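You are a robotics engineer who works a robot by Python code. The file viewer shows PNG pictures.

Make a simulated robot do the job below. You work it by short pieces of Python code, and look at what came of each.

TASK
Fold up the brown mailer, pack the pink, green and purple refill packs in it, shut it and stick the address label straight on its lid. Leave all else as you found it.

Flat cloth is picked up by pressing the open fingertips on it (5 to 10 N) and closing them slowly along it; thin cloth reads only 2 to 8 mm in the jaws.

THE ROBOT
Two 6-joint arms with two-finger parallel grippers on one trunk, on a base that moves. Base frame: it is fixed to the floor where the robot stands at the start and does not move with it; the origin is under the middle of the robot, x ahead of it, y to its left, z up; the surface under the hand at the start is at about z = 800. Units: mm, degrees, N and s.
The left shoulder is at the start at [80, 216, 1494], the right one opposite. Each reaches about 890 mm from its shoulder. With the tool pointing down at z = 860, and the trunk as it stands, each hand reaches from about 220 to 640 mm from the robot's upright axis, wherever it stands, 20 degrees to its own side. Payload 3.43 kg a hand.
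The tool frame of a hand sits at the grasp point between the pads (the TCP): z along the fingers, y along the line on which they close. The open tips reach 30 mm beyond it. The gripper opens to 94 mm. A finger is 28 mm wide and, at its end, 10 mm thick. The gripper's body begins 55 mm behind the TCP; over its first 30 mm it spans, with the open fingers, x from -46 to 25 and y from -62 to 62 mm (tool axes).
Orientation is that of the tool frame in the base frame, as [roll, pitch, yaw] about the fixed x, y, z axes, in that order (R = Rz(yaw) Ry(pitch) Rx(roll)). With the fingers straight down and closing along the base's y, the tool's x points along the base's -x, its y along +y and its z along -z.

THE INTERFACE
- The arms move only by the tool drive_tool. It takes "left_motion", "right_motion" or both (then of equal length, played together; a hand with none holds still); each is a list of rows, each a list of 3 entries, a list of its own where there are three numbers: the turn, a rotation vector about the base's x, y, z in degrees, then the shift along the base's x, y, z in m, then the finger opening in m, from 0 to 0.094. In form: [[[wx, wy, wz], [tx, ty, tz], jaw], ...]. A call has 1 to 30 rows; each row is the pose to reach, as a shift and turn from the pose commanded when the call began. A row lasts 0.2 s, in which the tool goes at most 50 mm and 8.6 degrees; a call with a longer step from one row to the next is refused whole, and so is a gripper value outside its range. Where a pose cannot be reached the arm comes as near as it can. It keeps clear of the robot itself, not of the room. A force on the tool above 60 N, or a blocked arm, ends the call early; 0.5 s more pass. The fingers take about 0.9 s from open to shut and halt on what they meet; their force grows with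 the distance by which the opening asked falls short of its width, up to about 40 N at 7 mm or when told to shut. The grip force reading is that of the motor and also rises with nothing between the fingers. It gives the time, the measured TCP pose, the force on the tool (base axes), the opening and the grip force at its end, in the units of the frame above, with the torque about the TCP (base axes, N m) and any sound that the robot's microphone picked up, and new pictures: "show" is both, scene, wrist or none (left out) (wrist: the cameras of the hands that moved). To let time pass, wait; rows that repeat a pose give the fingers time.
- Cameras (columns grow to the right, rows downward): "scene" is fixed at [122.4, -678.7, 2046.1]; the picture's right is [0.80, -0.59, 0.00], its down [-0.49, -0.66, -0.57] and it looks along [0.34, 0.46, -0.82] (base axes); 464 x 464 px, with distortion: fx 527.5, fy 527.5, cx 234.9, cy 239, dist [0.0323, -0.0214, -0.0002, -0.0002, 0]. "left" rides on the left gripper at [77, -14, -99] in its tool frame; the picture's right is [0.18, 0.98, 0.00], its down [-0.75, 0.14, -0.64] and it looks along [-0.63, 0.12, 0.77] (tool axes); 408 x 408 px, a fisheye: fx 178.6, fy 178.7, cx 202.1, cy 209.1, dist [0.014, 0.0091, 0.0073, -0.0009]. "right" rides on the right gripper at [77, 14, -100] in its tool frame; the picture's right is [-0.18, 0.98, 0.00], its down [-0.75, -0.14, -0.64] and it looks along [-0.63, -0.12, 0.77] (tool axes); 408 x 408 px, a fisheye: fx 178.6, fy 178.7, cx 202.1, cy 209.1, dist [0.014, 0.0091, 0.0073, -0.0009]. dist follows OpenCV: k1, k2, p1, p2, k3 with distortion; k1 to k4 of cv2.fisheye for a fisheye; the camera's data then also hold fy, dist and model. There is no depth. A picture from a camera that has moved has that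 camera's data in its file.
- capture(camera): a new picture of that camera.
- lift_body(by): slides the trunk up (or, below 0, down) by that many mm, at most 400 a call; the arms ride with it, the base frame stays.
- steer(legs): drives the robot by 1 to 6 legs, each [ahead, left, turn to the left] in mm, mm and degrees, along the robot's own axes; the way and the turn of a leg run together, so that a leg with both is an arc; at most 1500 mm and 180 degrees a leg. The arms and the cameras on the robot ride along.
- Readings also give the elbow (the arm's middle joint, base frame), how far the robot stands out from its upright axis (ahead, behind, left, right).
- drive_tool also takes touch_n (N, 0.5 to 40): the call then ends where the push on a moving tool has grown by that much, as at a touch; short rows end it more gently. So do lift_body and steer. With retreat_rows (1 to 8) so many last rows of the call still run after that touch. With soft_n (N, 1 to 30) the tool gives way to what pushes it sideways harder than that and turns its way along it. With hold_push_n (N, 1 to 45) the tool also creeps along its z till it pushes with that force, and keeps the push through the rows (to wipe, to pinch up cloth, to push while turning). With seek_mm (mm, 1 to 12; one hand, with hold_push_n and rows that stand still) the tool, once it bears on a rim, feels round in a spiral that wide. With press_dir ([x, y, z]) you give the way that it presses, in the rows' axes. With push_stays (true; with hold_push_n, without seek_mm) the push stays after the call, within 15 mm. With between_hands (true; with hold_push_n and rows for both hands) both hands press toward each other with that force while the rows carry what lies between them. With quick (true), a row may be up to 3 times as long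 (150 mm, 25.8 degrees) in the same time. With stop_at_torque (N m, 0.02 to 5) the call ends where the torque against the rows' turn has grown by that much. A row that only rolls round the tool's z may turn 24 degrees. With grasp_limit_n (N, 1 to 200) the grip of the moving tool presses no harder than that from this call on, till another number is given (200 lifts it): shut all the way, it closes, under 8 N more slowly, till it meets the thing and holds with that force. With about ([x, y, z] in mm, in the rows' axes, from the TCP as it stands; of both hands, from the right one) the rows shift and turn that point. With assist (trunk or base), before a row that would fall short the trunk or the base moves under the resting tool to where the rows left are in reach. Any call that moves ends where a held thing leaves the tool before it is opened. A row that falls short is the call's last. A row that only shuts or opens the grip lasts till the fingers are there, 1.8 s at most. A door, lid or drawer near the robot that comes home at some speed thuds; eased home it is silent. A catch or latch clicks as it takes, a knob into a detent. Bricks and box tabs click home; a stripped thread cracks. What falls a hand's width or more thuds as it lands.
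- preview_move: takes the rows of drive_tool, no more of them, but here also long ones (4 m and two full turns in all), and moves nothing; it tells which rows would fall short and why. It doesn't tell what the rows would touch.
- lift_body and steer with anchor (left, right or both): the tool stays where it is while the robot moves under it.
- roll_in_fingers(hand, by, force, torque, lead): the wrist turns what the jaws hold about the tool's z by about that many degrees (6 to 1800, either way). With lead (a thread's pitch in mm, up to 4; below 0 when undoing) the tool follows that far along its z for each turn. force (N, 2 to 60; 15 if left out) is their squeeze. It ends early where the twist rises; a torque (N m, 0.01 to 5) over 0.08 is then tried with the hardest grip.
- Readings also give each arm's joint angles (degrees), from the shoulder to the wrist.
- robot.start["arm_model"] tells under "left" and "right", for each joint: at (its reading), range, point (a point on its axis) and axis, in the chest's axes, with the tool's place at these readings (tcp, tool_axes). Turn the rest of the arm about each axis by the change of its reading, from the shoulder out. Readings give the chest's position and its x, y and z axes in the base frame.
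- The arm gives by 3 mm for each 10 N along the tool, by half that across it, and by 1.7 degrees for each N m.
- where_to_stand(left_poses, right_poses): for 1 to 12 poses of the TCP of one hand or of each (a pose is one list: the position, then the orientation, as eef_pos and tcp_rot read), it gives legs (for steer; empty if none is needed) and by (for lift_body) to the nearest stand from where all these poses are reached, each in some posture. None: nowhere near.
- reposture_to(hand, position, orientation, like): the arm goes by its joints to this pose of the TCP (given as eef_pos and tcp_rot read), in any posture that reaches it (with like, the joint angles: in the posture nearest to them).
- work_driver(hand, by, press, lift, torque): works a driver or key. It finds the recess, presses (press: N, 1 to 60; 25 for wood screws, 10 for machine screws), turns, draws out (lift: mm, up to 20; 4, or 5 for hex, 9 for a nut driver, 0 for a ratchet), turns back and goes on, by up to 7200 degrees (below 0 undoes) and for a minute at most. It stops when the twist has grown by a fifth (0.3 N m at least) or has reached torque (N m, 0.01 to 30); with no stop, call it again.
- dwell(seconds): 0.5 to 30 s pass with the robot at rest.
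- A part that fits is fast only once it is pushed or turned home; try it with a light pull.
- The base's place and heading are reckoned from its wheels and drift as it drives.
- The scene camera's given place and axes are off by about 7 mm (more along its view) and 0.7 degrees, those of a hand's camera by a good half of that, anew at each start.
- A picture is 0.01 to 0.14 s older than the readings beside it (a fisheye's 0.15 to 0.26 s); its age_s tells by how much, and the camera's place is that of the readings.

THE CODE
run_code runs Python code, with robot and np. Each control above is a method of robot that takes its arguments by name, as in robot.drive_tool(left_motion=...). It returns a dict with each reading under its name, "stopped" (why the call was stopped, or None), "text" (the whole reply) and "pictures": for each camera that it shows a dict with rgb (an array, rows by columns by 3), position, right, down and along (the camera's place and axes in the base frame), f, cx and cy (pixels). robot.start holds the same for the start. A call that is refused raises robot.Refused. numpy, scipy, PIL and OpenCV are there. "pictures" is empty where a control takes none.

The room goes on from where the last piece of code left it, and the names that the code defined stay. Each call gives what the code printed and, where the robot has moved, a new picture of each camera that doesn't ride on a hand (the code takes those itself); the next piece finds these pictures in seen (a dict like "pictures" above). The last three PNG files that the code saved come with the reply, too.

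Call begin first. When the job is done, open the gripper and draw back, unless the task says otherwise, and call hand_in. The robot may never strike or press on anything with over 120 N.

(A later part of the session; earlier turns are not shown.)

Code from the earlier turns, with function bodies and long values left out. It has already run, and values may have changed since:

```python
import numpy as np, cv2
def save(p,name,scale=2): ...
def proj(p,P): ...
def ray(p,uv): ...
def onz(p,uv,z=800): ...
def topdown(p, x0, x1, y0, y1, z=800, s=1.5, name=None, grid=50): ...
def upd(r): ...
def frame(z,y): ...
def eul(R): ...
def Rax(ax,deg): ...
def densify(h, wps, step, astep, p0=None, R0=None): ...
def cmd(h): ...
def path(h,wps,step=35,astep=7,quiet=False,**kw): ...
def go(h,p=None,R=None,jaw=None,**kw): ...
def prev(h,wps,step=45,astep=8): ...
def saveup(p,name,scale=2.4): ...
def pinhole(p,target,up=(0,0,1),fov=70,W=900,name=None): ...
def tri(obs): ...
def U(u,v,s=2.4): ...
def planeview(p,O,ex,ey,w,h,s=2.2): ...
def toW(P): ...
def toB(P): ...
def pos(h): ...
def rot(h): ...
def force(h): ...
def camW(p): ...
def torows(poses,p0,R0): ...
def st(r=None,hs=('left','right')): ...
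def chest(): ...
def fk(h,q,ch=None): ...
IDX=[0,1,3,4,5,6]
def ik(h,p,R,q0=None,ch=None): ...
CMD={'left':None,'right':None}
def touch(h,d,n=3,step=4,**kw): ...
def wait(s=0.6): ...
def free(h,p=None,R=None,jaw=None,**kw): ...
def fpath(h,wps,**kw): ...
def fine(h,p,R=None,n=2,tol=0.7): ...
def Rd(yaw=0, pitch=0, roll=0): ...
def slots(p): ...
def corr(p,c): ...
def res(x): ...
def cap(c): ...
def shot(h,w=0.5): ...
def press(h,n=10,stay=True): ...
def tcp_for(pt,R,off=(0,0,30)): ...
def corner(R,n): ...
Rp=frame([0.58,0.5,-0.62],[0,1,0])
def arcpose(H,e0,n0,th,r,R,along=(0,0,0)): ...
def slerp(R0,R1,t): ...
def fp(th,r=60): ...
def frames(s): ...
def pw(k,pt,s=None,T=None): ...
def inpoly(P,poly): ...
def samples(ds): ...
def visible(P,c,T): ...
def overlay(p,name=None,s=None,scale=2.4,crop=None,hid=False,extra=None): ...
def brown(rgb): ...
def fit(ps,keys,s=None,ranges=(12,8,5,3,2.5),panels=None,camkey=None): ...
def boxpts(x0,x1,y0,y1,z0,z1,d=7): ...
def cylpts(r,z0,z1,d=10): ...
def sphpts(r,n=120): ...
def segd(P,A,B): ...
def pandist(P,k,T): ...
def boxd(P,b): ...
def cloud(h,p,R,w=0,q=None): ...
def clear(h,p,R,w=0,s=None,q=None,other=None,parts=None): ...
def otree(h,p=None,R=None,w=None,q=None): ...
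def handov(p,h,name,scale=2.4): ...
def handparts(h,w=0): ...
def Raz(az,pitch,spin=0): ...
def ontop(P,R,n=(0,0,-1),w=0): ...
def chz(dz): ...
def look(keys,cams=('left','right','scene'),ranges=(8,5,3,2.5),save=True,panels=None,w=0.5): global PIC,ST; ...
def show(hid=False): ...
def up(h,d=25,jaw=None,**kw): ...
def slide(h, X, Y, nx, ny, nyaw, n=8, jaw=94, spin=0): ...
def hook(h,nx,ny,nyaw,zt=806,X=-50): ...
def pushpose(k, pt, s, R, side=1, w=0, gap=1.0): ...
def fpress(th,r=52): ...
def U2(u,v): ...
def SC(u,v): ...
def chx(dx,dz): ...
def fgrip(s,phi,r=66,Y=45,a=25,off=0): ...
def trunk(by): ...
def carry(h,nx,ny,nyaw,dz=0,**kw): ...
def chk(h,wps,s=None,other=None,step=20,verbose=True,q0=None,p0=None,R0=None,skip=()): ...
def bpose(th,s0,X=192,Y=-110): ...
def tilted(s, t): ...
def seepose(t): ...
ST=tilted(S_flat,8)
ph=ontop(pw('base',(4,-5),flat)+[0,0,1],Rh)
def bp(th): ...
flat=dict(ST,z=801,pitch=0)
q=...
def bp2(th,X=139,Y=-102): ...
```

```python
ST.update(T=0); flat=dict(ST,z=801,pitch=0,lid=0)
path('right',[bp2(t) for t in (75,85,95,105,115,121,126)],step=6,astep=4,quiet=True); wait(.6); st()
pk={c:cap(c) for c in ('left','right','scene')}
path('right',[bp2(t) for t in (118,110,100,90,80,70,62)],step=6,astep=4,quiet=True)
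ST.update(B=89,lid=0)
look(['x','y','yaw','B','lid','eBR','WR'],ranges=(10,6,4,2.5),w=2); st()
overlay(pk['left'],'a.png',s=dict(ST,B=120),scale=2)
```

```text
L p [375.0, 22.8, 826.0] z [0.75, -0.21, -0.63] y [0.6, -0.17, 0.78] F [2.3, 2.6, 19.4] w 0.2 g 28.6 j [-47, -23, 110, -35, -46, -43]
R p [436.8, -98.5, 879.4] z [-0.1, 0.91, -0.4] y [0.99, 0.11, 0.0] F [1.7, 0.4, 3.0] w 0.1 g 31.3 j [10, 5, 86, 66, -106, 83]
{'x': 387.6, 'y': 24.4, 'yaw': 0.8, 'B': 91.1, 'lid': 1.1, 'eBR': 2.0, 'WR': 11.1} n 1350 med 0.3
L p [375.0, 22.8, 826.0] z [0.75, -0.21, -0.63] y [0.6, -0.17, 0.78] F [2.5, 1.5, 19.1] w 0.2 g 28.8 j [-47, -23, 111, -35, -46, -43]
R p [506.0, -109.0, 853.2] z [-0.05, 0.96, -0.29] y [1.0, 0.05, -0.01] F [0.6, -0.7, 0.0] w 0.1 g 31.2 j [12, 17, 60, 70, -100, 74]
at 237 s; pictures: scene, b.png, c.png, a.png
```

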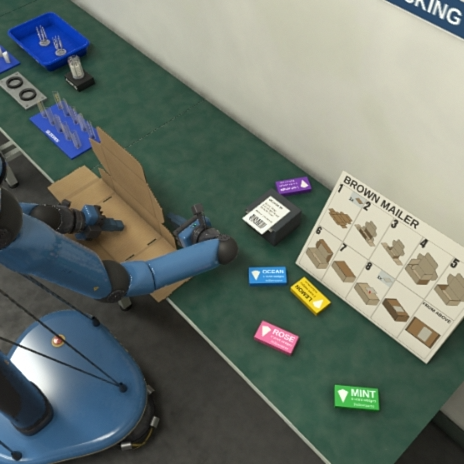

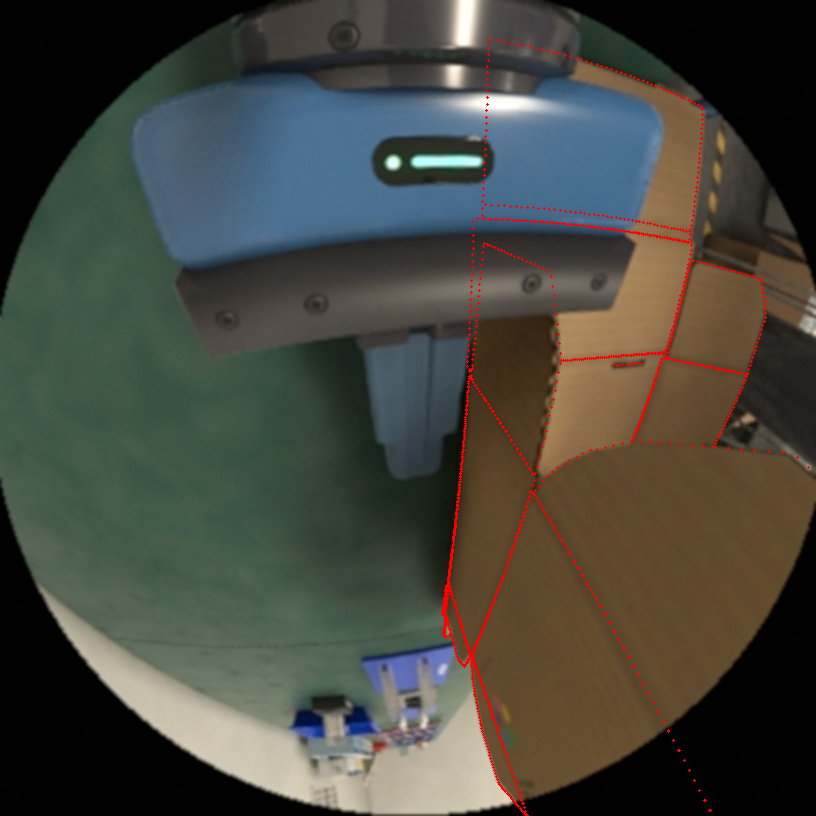

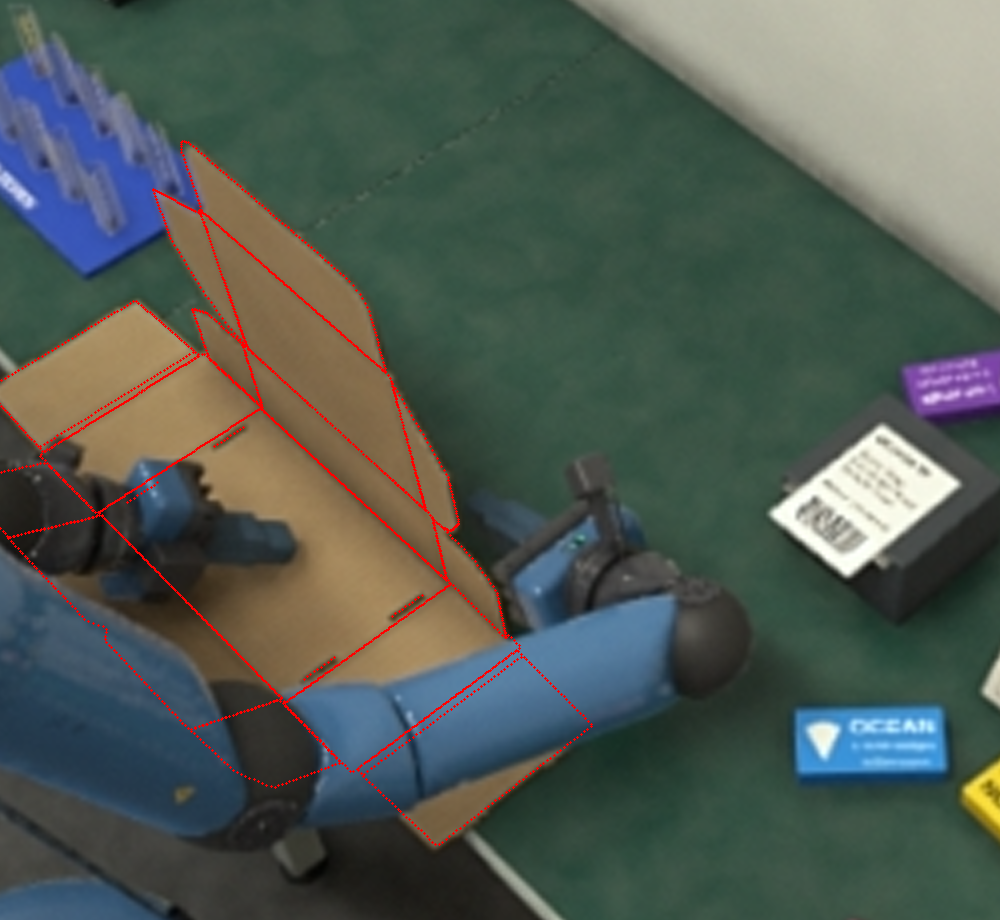

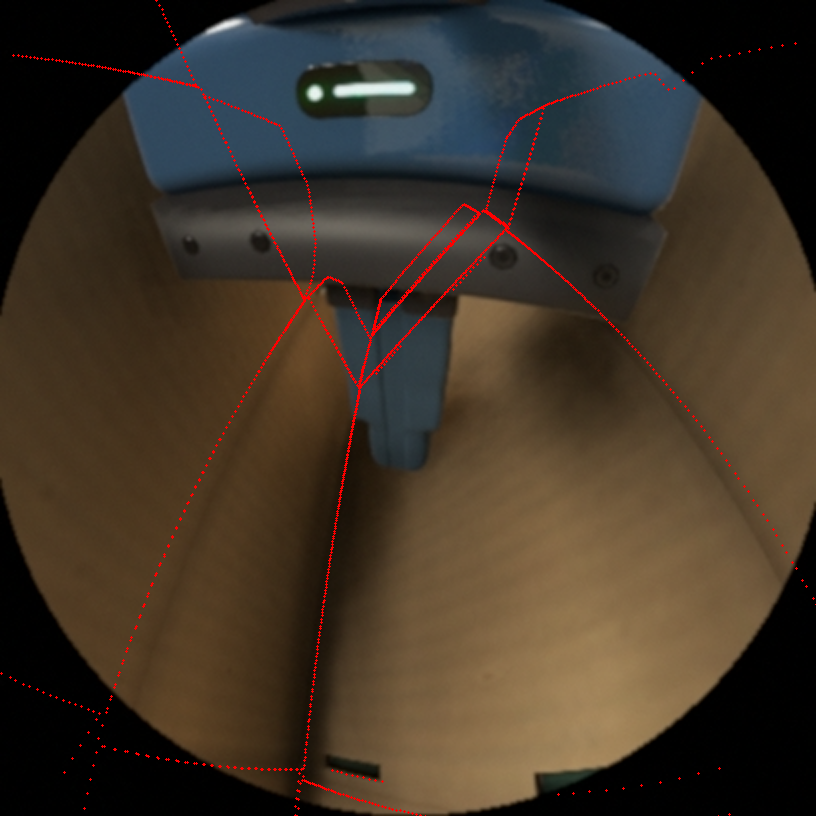

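```python
def earpose(k,th,s0,r=52,hgt=30,az=None,pit=62,spin=180):
    s=dict(s0); s[k]=th; sg=1 if k[2]=='L' else -1; sx=1 if k[1]=='B' else -1
    R=Raz(az+s['yaw'],pit,spin); return (pushpose(k,(sx*(73.5+hgt),sg*(112+r)),s,R),R,0)
S1=dict(ST,B=91)
def eb(th): return earpose('eBR',th,S1,az=np.interp(th,[0,40,100],[96,96,80]),pit=64)
q=None; ot=otree('left')
for th in (-15,0,30,60,90,125):
    p,R,_=eb(th); q,e=ik('right',p,R,q); print(th,np.round(p),np.round(q[IDX]),round(e,1),clear('right',p,R,s=dict(S1,eBR=th),q=q,other=ot))
```

```text
-15 [ 491. -158.  853.] [  16.   17.   66.   60. -107.   73.] 0.0 {'body': ('table', 37), 'cam': ('WR', 61), 'fing': ('eBR', 0), 'arm': ('ocean', 77)}
0 [ 478. -167.  841.] [  18.   15.   66.   59. -107.   71.] 0.0 {'body': ('IR', 25), 'cam': ('WR', 59), 'fing': ('eBR', 1), 'arm': ('ocean', 68)}
30 [ 452. -164.  833.] [  18.   11.   70.   59. -108.   70.] 0.0 {'body': ('IR', 14), 'cam': ('WR', 50), 'fing': ('eBR', 1), 'arm': ('ocean', 72)}
60 [ 429. -147.  833.] [  18.    4.   80.   61. -104.   75.] 0.0 {'body': ('IR', 14), 'cam': ('WR', 32), 'fing': ('eBR', 1), 'arm': ('table', 79)}
90 [ 414. -122.  833.] [ 16.  -4.  88.  63. -96.  81.] 0.0 {'body': ('IR', 13), 'cam': ('WR', 12), 'fing': ('eBR', 1), 'arm': ('table', 79)}
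125 [404. -89. 833.] [ 11.  -8.  92.  64. -89.  84.] 0.0 {'body': ('rR', 13), 'cam': ('WR', 20), 'fing': ('eBR', 1), 'arm': ('IR', 77)}
at 237 s; pictures: none, as the robot has not moved
```

```python
def eb(th): 
    p,R,j=earpose('eBR',th,S1,az=np.interp(th,[0,40,100],[96,96,80]),pit=64); p[2]=842; return (p,R,j)
fpath('right',[(pos('right')+[0,-50,0],None,0),eb(-15)],step=12,quiet=True)
for ths in ((0,10,20,30),(40,50,60),(70,80,90),(100,110,120)):
    path('right',[eb(t) for t in ths],step=6,astep=4,quiet=True); wait(.6); st(hs=('right',))
pk=cap('right')
path('right',[eb(t) for t in (110,100,90,80,70,60)],step=6,astep=4,quiet=True)
ST.update(eBR=85)
look(['x','y','yaw','B','lid','eBR','WR'],ranges=(14,10,6,4,2.5),w=1.5); st()
```

```text
R p [450.9, -165.3, 842.6] z [-0.1, 0.89, -0.44] y [0.99, 0.11, 0.0] F [1.7, 0.3, -0.4] w 0.1 g 30.8 j [19, 10, 74, 60, -109, 72]
R p [428.1, -147.9, 842.3] z [-0.01, 0.9, -0.43] y [1.0, 0.01, 0.01] F [1.7, -0.5, 2.6] w 0.1 g 30.7 j [18, 3, 82, 62, -105, 77]
R p [412.6, -121.3, 842.3] z [0.11, 0.89, -0.44] y [0.99, -0.12, 0.01] F [-0.1, -0.3, 0.8] w 0.1 g 31.2 j [16, -4, 90, 63, -96, 82]
R p [401.3, -92.4, 841.6] z [0.15, 0.89, -0.44] y [0.99, -0.17, 0.0] F [-0.0, -0.8, 0.1] w 0.1 g 30.8 j [12, -9, 95, 64, -90, 85]
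{'x': 387.8, 'y': 24.3, 'yaw': 0.8, 'B': 86.5, 'lid': 1.8, 'eBR': 80.4, 'WR': 12.9} n 1614 med 0.38
L p [374.8, 22.7, 826.0] z [0.75, -0.21, -0.63] y [0.6, -0.17, 0.78] F [1.9, 1.5, 18.9] w 0.2 g 29.5 j [-47, -23, 111, -35, -46, -43]
R p [428.6, -147.3, 842.2] z [-0.01, 0.9, -0.44] y [1.0, 0.01, 0.01] F [0.1, -0.1, -0.1] w 0.1 g 30.9 j [18, 3, 82, 62, -105, 77]
at 254 s; pictures: scene, a.png, b.png, c.png
```

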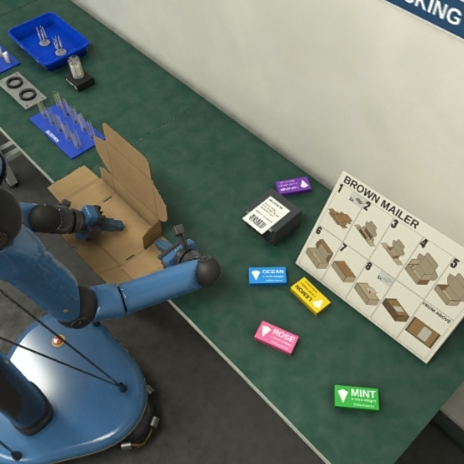

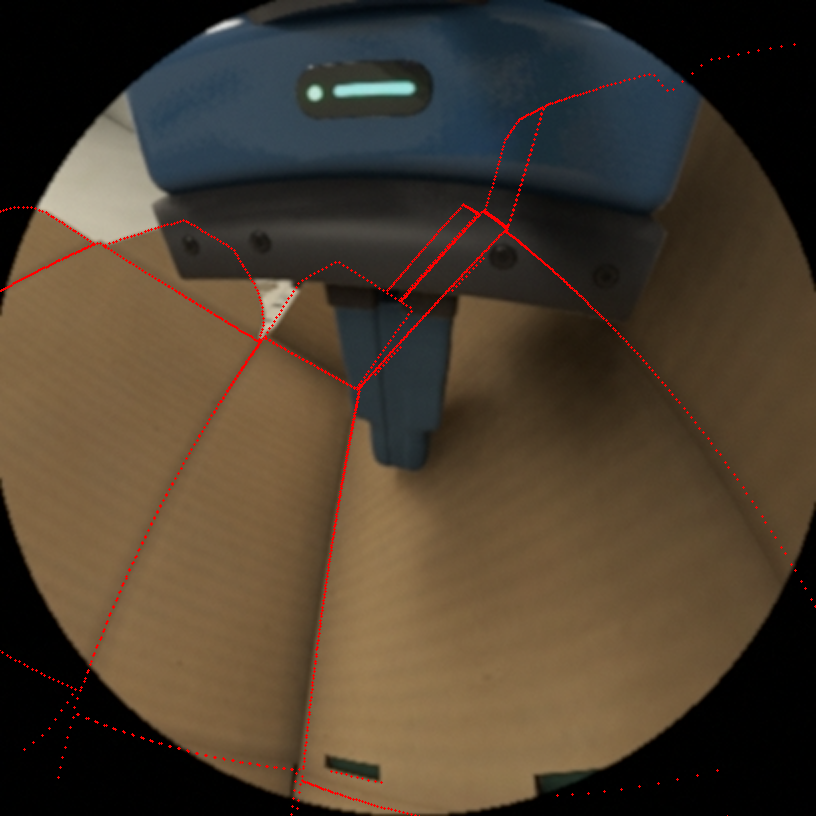

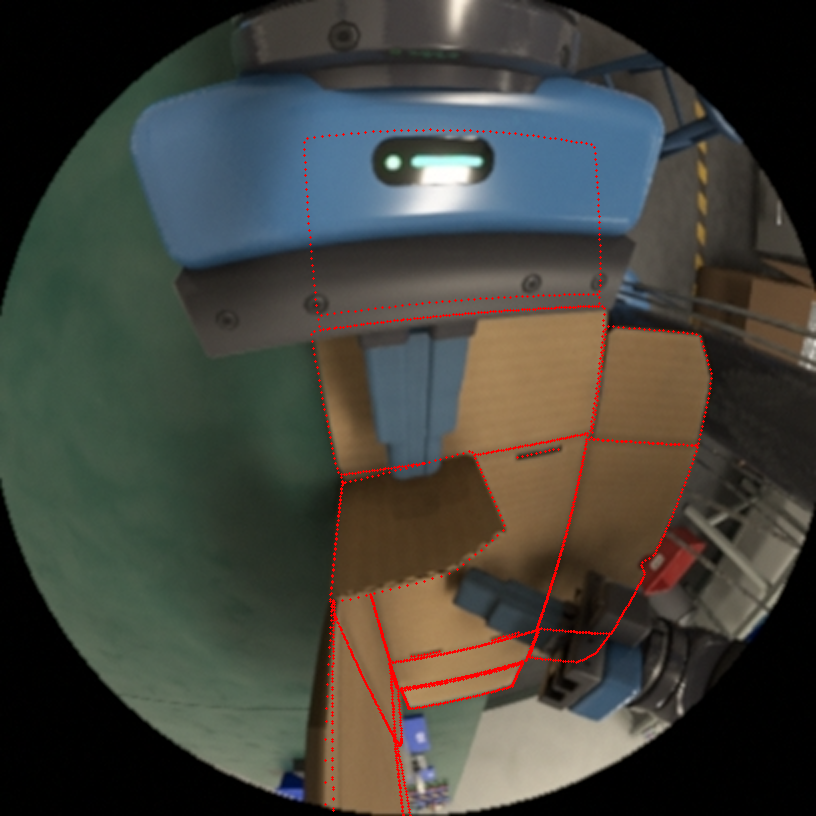

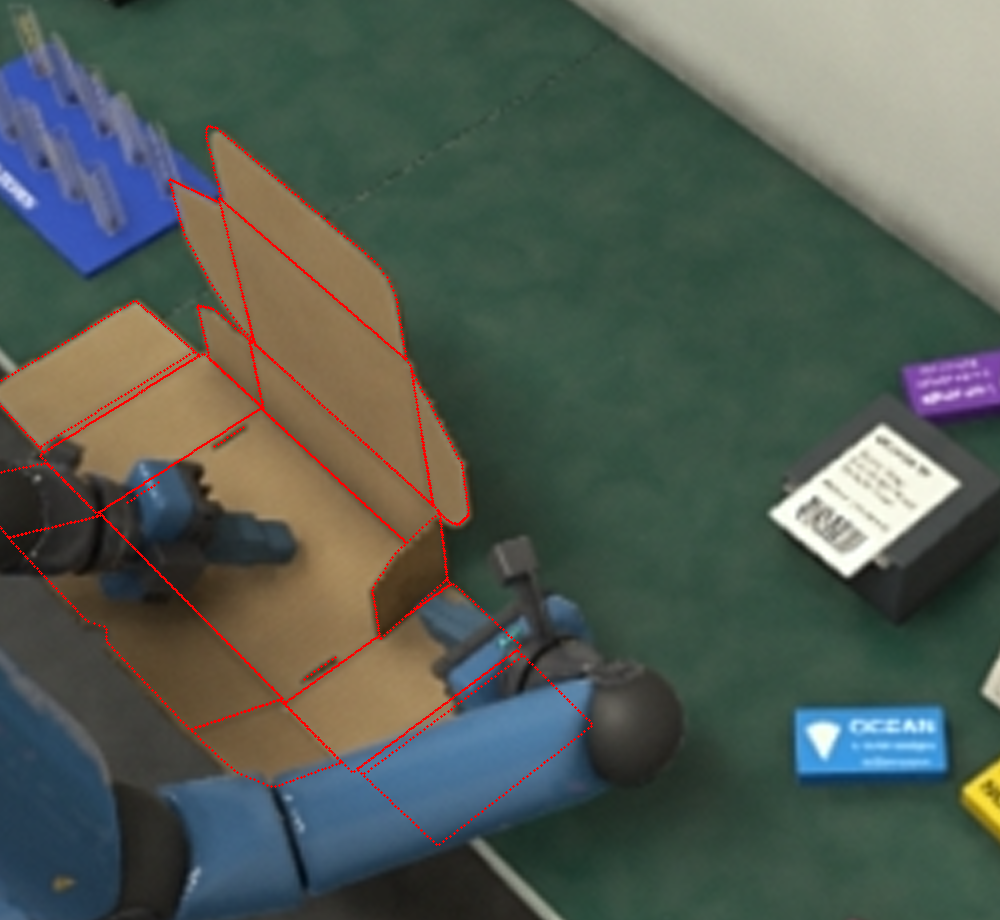

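```python
S1=dict(ST,B=88)
path('right',[eb(t) for t in (70,85,100,110,120,130)],step=6,astep=4,quiet=True); wait(.6)
path('right',[eb(t) for t in (120,110,100,90,80,70,60)],step=6,astep=4,quiet=True)
ST.update(eBR=90)
look(['B','lid','eBR','WR','F'],ranges=(8,6,4,2.5),w=1,save=False)
look(['B','lid','eBR','WR','F'],ranges=(6,4,2.5),w=10,save=False)
look(['B','lid','eBR','WR','F'],ranges=(6,4,2.5),w=20)
```

```text
{'B': 84.9, 'lid': 1.2, 'eBR': 90.2, 'WR': 12.3, 'F': 25.0} n 1610 med 0.39
{'B': 84.9, 'lid': 1.2, 'eBR': 90.3, 'WR': 12.2, 'F': 25.0} n 1592 med 0.4
{'B': 84.9, 'lid': 1.2, 'eBR': 90.1, 'WR': 12.3, 'F': 25.1} n 1579 med 0.41
at 292 s; pictures: scene, a.png, b.png, c.png
```

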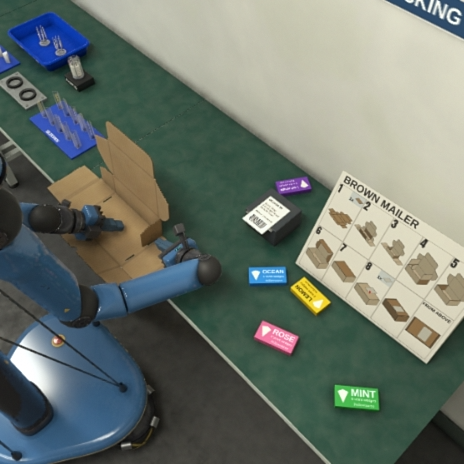

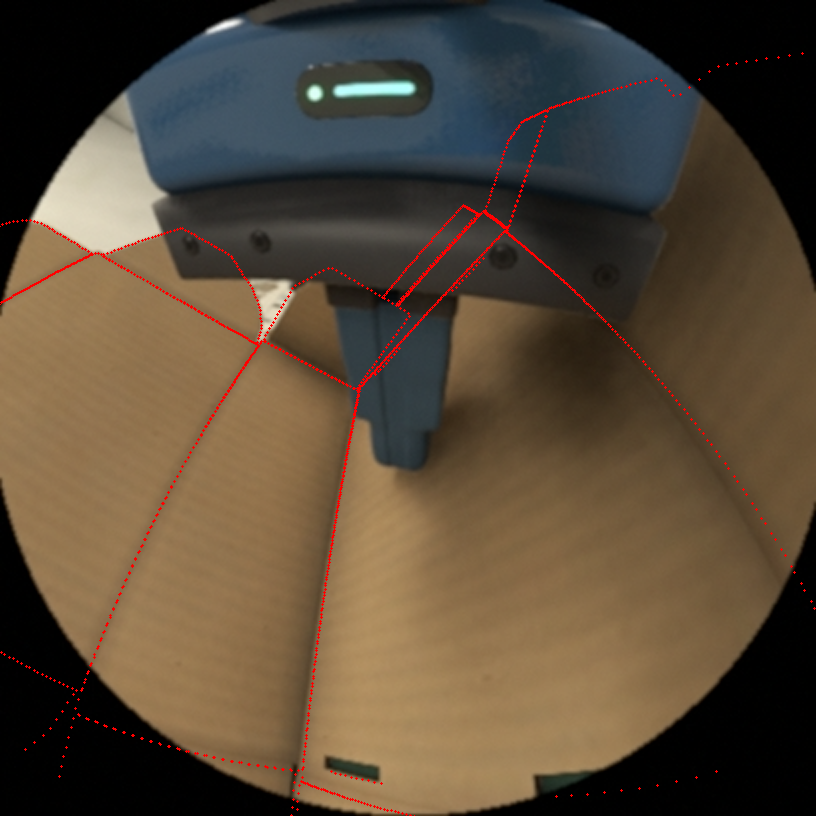

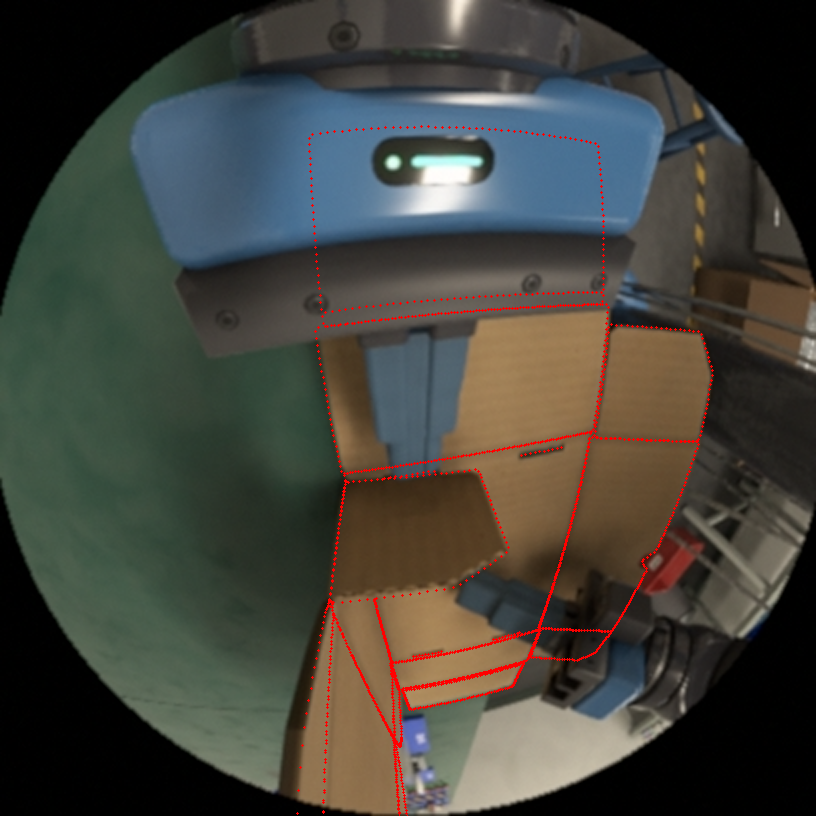

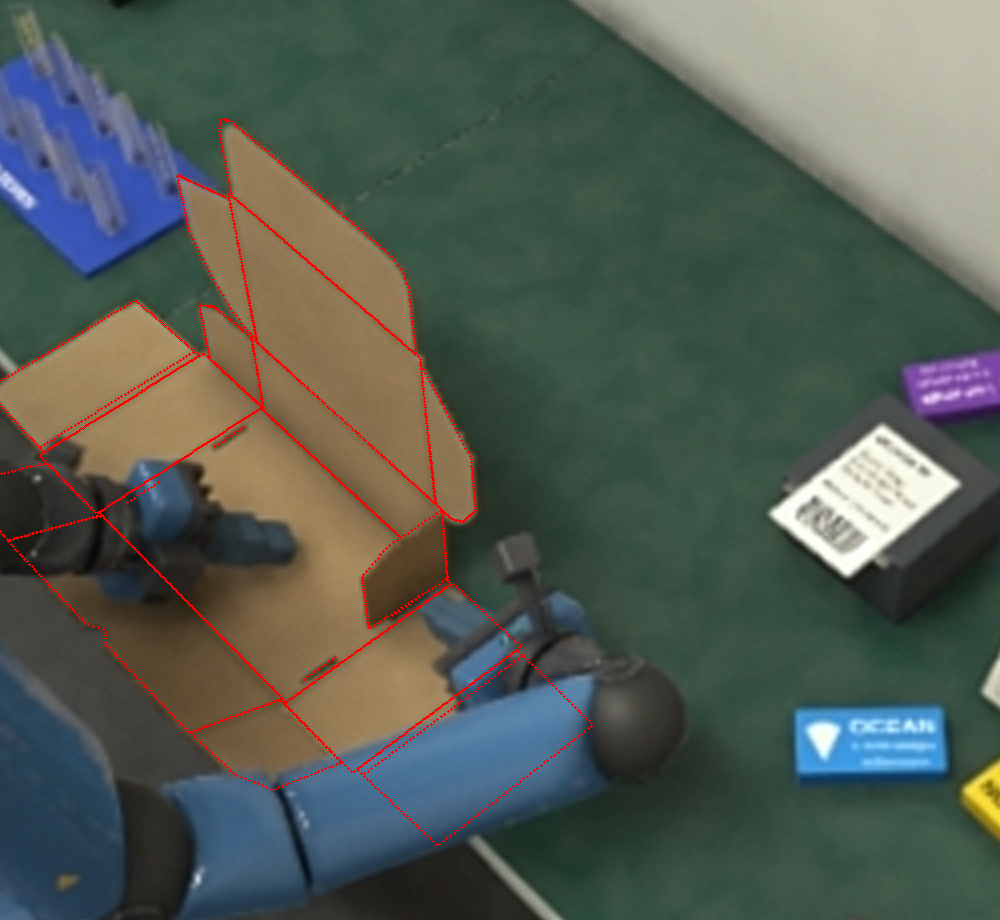

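```python
S1=dict(ST)
def fp2(th,X=-139,Y=-102):
    s=dict(S1,F=th); az=np.interp(th,[20,90,125],[80,80,80]); pit=np.interp(th,[20,90,125],[76,68,62])
    R=Raz(az+s['yaw'],pit,180); return (pushpose('F',(X,Y),s,R),R,0)
Rh=Raz(-60,16,-60); ph=ontop(pw('base',(22,5))+[0,0,1],Rh)
for dz in (-140,-70):
    qh,e=ik('left',ph,Rh,ch=chx(0,dz)); print(dz,np.round(qh[IDX]),round(e,1),np.round(Rh[:,0],2),[clear('left',ph,Rh,s=dict(S1,F=f),q=qh) for f in (90,125)])
    ot=otree('left',ph,Rh,0,qh); q=None
    for th in (12,45,90,125):
        p,R,_=fp2(th); q,e=ik('right',p,R,q,chx(0,dz)); print(th,np.round(p),np.round(q[IDX]),round(e,1),clear('right',p,R,s=dict(S1,F=th),other=ot))
```

```text
-140 [-24.  -2. 107.   9. -91.  25.] 0.0 [-0.99 -0.02 -0.14] [{'body': ('lid', 11), 'cam': ('F', 25), 'fing': ('base', 1), 'arm': ('T', 47)}, {'body': ('lid', 11), 'cam': ('F', 46), 'fing': ('base', 1), 'arm': ('T', 47)}]
12 [ 238. -110.  811.] [  36.  -26.   94.   66. -108.   61.] 0.0 {'body': ('eFR', 9), 'cam': ('eFR', 80), 'fing': ('F', 0)}
45 [ 254. -110.  846.] [  32.  -27.  104.   67. -107.   70.] 0.0 {'body': ('eFR', 11), 'cam': ('eFR', 85), 'fing': ('eFR', 0)}
90 [ 301. -107.  875.] [  22.  -23.  110.   67. -101.   82.] 0.0 {'body': ('eFR', 15), 'cam': ('eFR', 94), 'fing': ('eFR', 0)}
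125 [340. -96. 884.] [ 14. -19. 112.  62. -96.  91.] 0.0 {'body': ('eFR', 33), 'cam': ('WR', 100), 'fing': ('F', 1)}
-70 [-24.  -3.  95.   9. -79.  23.] 0.0 [-0.99 -0.02 -0.14] [{'body': ('lid', 11), 'cam': ('F', 25), 'fing': ('base', 1), 'arm': ('lid', 41)}, {'body': ('lid', 11), 'cam': ('F', 46), 'fing': ('base', 1), 'arm': ('lid', 41)}]
12 [ 238. -110.  811.] [  36.  -20.   75.   63. -103.   49.] 0.0 {'body': ('eFR', 9), 'cam': ('eFR', 80), 'fing': ('F', 0)}
45 [ 254. -110.  846.] [  32.  -22.   87.   65. -102.   59.] 0.0 {'body': ('eFR', 11), 'cam': ('eFR', 85), 'fing': ('eFR', 0)}
90 [ 301. -107.  875.] [ 23. -20.  95.  65. -96.  71.] 0.0 {'body': ('eFR', 15), 'cam': ('eFR', 94), 'fing': ('eFR', 0)}
125 [340. -96. 884.] [ 14. -17.  98.  62. -90.  80.] 0.0 {'body': ('eFR', 33), 'cam': ('WR', 100), 'fing': ('F', 1)}
at 292 s; pictures: none, as the robot has not moved
```

```python
def hold(h,ph,Rh,F=18,jaw=0):
    free(h,ph+[0,0,8],Rh,jaw,step=12,quiet=True)
    touch(h,[0,0,-14],3,2,quiet=True)
    CMD[h]=(pos(h),Rh)
    for i in range(5):
        f=force(h)[2]
        if f>F-2.5: break
        go(h,CMD[h][0]+[0,0,-min(4.5,(F-f)*0.24)],step=2,quiet=True); wait(.5)
    st(hs=(h,))
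def fp2(th,X=-134,Y=-102):
    s=dict(S1,F=th); pit=np.interp(th,[20,90,125],[76,68,62])
    R=Raz(80+s['yaw'],pit,180); return (pushpose('F',(X,Y),s,R),R,0)
p12,R12,_=fp2(10)
wpR=[(pos('right')+[-10,-70,25],None,0),([330,-250,900],R12,0),([245,-235,880],R12,0),(p12+[-5,-105,0],R12,0),(p12,R12,0)]
chk('right',wpR); t=prev('right',wpR+[fp2(90)]); print(t)
wpL=[(pos('left')+[0,0,30],None,0),(ph+[-10,0,35],Rh,0),(ph+[0,0,10],Rh,0)]
chk('left',wpL); t2=prev('left',wpL); print(t2)
if t.startswith('every') and t2.startswith('every'):
    fpath('right',wpR[:3],step=20)
    fpath('left',wpL,step=15,astep=5)
    hold('left',ph,Rh)
    look(['x','y','yaw','B','lid','eBR','F'])
```

```text
right ikerr 67.0 {'body': ('eFR', 7), 'cam': ('WR', 49), 'fing': ('eFR', 4), 'arm': ('IR', 92)} qmin [21, -25, 83, 56, -115, 55] qmax [53, 5, 108, 72, -107, 79]
right hand would fall short: row 2, 3, 4, 5, 6, 7, 8, 9, 10, 11, 12, 13, 14 (row 2: joint 5 at its end (1 is at the shoulder); short by 4.0 mm and 0.0 degrees; the last pose is in reach with the trunk moved by 50.0 mm; with assist the robot looks for a place from which the rows are in reach)
left ikerr 0.0 {'body': ('lid', 12), 'cam': ('F', 57), 'fing': ('base', 11), 'arm': ('T', 48)} qmin [-47, -24, 108, -33, -97, -47] qmax [-24, -2, 118, 9, -48, 27]
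every row is in reach
at 292 s; pictures: scene
```

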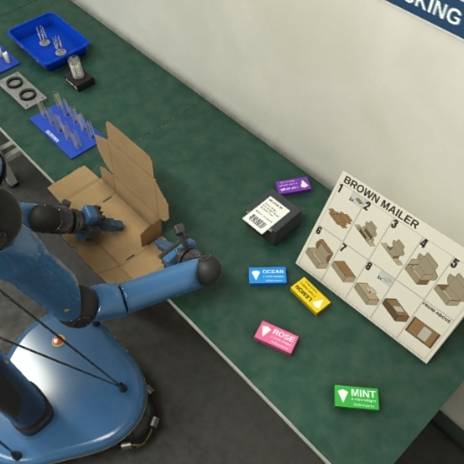

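```python
fpath('left',wpL[:2],step=15,astep=5)
fpath('right',[(pos('right')+[-10,-25,15],Raz(75,64,180),0)],step=12)
trunk(65)
Rt=Raz(55,66,180)
wpR=[([370,-200,900],Rt,0),([240,-190,895],Rt,0),([205,-150,870],Raz(62,72,180),0),(p12+[-40,-20,0],Raz(70,76,180),0),(p12,R12,0)]
chk('right',wpR); t=prev('right',wpR+[fp2(90)]); print(t)
if t.startswith('every'):
    hold('left',ph,Rh)
    fpath('right',wpR[:3],step=20)
    look(['x','y','yaw','B','lid','eBR','F'])
```

```text
L p [406.9, 29.4, 862.0] z [0.13, -0.26, -0.96] y [0.02, 0.96, -0.26] F [0.5, -0.1, 0.4] w 0.2 g 29.1 j [-24, -4, 113, 11, -95, 26]
R p [420.3, -172.4, 856.5] z [0.23, 0.87, -0.44] y [0.97, -0.26, 0.0] F [-0.3, 0.2, 0.0] w 0.1 g 31.6 j [25, -5, 94, 64, -98, 84]
L p [407.0, 29.6, 861.5] z [0.13, -0.26, -0.96] y [0.03, 0.96, -0.26] F [0.3, 0.1, -0.6] w 0.2 g 29.1 j [-24, -5, 102, 11, -84, 24]
R p [420.5, -172.0, 856.5] z [0.23, 0.87, -0.44] y [0.97, -0.26, 0.0] F [-0.0, -0.1, -0.3] w 0.1 g 31.4 j [25, -3, 80, 63, -93, 74]
chest [ 1.000e+00 -0.000e+00  1.417e+03]
right ikerr 10.2 {'body': ('eFR', 7), 'cam': ('eFR', 65), 'fing': ('eFR', 4), 'arm': ('IR', 92)} qmin [27, -34, 76, 51, -115, 41] qmax [70, -7, 108, 66, -89, 82]
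right hand would fall short: row 3, 4, 5, 6, 7, 8, 9, 10, 11, 12, 13, 14 (row 3: the arm would meet the robot's body; short by 13.0 mm and 4.0 degrees; another posture of the arm reaches the last pose; with assist the robot looks for a place from which the rows are in reach)
at 301 s; pictures: scene
```

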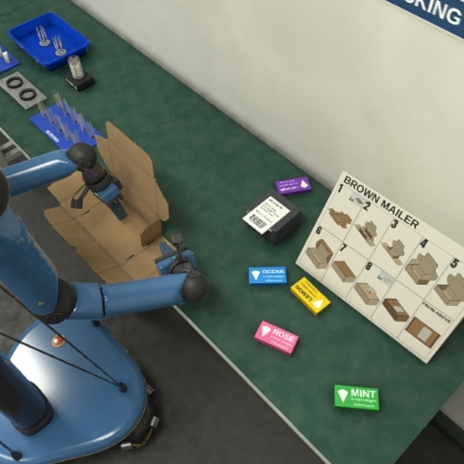

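```python
def drive(legs,**kw):
    r=upd(robot.steer(legs=legs,**kw)); CMD['left']=CMD['right']=None; st(); print('chest',np.round(chest()[0]),r['robot x, y, heading'])
drive([[-90,0,0]],anchor='both')
look(['x','y','yaw','B','lid','eBR','F'],cams=('left','right'))
S1=dict(ST); p12,R12,_=fp2(10)
wpR=[([370,-200,900],Rt,0),([240,-190,895],Rt,0),([205,-150,870],Raz(62,72,180),0),(p12+[-40,-20,0],Raz(70,76,180),0),(p12,R12,0)]
chk('right',wpR); t=prev('right',wpR+[fp2(90)]); print(t)
```

```text
L p [407.1, 28.9, 861.7] z [0.13, -0.26, -0.96] y [0.03, 0.96, -0.26] F [0.5, -0.7, 0.6] w 0.2 g 29.3 j [-19, 8, 87, 12, -83, 18]
R p [420.0, -172.4, 856.7] z [0.23, 0.87, -0.44] y [0.97, -0.26, 0.0] F [0.6, -0.2, 1.3] w 0.1 g 31.4 j [20, 12, 62, 64, -87, 73]
chest [ -88.   -0. 1418.] [-97.8, 190.6, 7.1]
{'x': 386.8, 'y': 23.0, 'yaw': 0.6, 'B': 86.5, 'lid': -1.1, 'eBR': 92.1, 'F': 27.9} n 1175 med 0.34
right ikerr 0.0 {'body': ('eFR', 5), 'cam': ('eFR', 62), 'fing': ('eFR', 8), 'arm': ('IR', 92)} qmin [21, -26, 67, 65, -96, 54] qmax [42, 6, 104, 71, -80, 88]
right hand would fall short: row 5, 6, 7, 8, 9, 10, 11 (row 5: the arm would meet the robot's body; short by 18.0 mm and 0.0 degrees; another posture of the arm reaches the last pose; with assist the robot looks for a place from which the rows are in reach)
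at 304 s; pictures: scene, a.png, b.png, c.png
```

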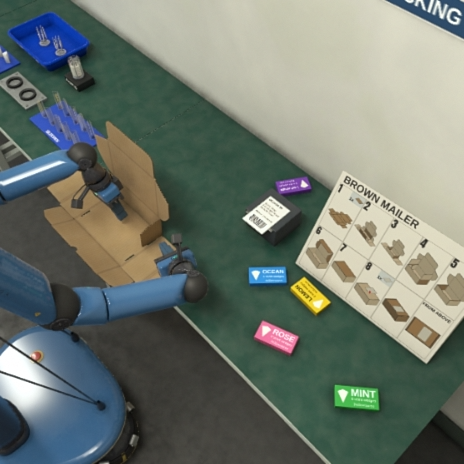

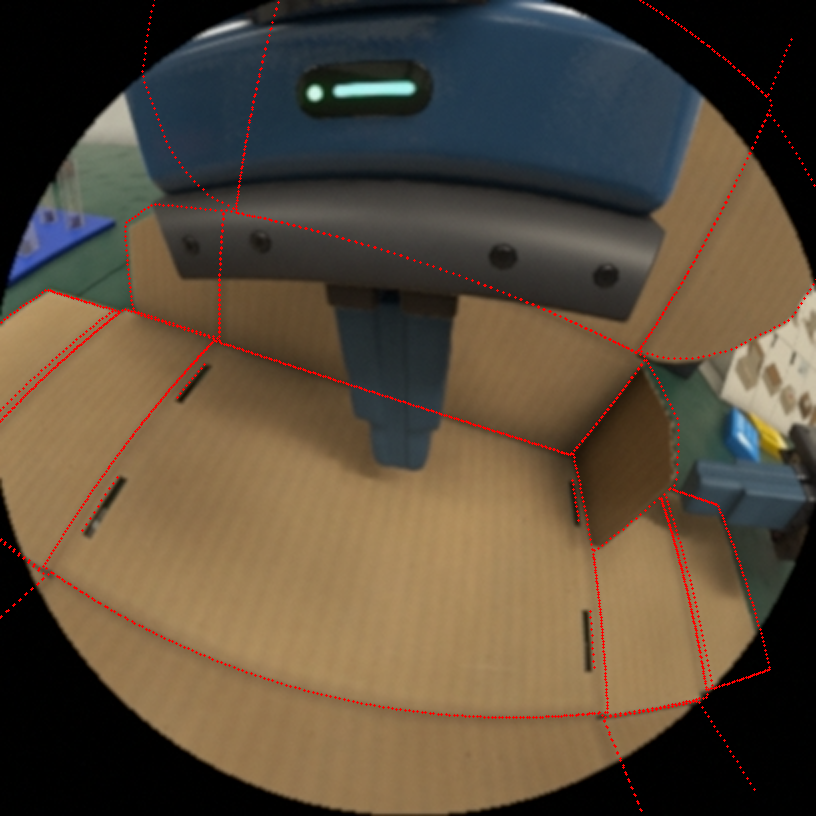

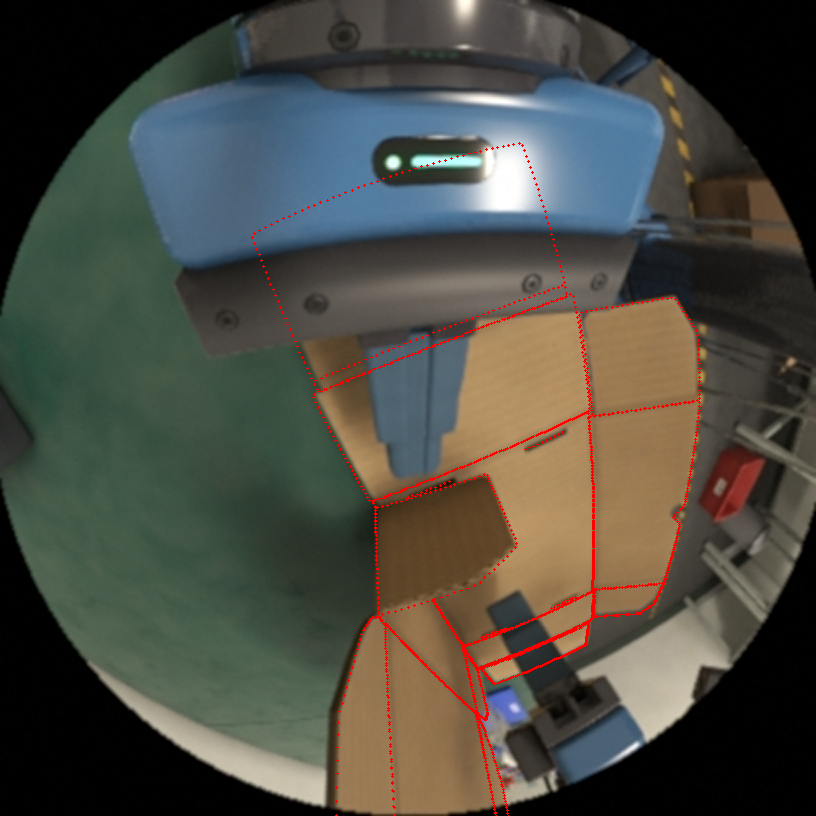

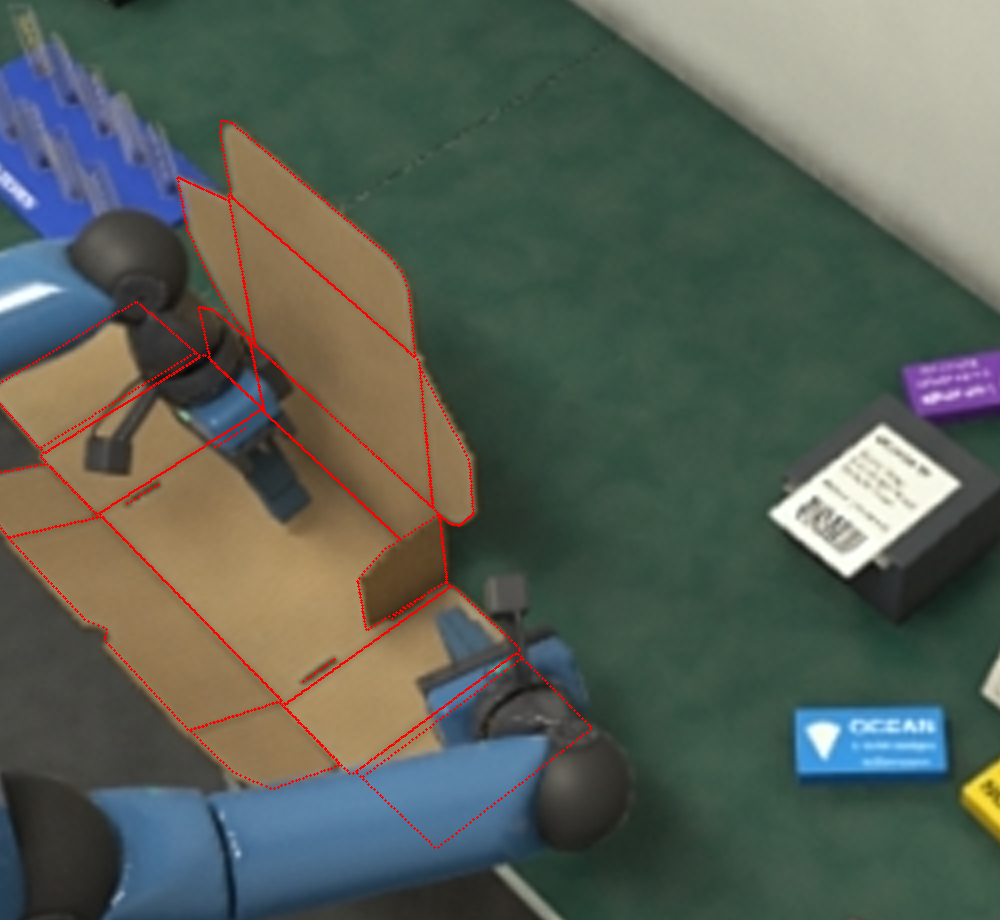

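```python
def fp3(th,X=-134,Y=-40):
    s=dict(S1,F=th); R=slerp(Rp,frame([0.62,0.28,-0.73],[0,1,0]),(th-30)/60); return (pushpose('F',(X,Y),s,R),R,0)
p12,R12,_=fp3(8)
ph=ontop(pw('base',(22,5))+[0,0,1],Rh)
wpR=[([400,-220,930],Raz(50,55,180),0),([380,-220,960],Raz(40,45,90),0),([330,-150,940],R12,0),([215,-60,900],R12,0),(p12+[-30,0,0],R12,0),(p12,R12,0)]
chk('right',wpR,other=otree('left')); t=prev('right',wpR+[fp3(90),fp3(125)]); print(t)
ot=otree('left',ph,Rh)
for th in (90,125): print(clear('right',*fp3(th)[:2],s=dict(S1,F=th),other=ot))
if t.startswith('every'):
    hold('left',ph,Rh)
    fpath('right',wpR[:4],step=25); fpath('right',wpR[4:],step=10,touch_n=4)
    look(['x','y','yaw','B','lid','eBR','F'],cams=('left','right'))
```

```text
right ikerr 0.0 {'body': ('eFR', 15), 'cam': ('WR', 77), 'fing': ('F', 10), 'arm': ('table', 122)} qmin [-39, -38, 72, 4, -86, -29] qmax [24, 7, 121, 63, -18, 104]
every row is in reach
{'body': ('hand', 41), 'cam': ('hand', 127), 'fing': ('F', 1)}
{'body': ('hand', 7), 'cam': ('hand', 95), 'fing': ('F', 1)}
L p [415.2, 25.3, 833.8] z [0.13, -0.24, -0.96] y [0.02, 0.97, -0.24] F [-3.2, 0.5, 15.8] w 0.2 g 29.3 j [-19, 11, 79, 11, -78, 18]
R p [217.2, -61.0, 900.5] z [0.59, 0.5, -0.63] y [-0.34, 0.86, 0.37] F [-0.4, -0.0, -0.4] w 0.1 g 31.5 j [-27, -38, 120, 20, -34, 3]
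R p [228.4, -41.1, 818.5] z [0.58, 0.51, -0.63] y [-0.35, 0.86, 0.37] F [0.0, 0.2, 0.5] w 0.1 g 31.2 j [-30, -30, 101, 23, -22, 0]
{'x': 385.2, 'y': 24.3, 'yaw': -0.1, 'B': 84.4, 'lid': 1.1, 'eBR': 94.2, 'F': 21.5} n 583 med 0.44
at 324 s; pictures: scene, a.png, b.png, c.png
```

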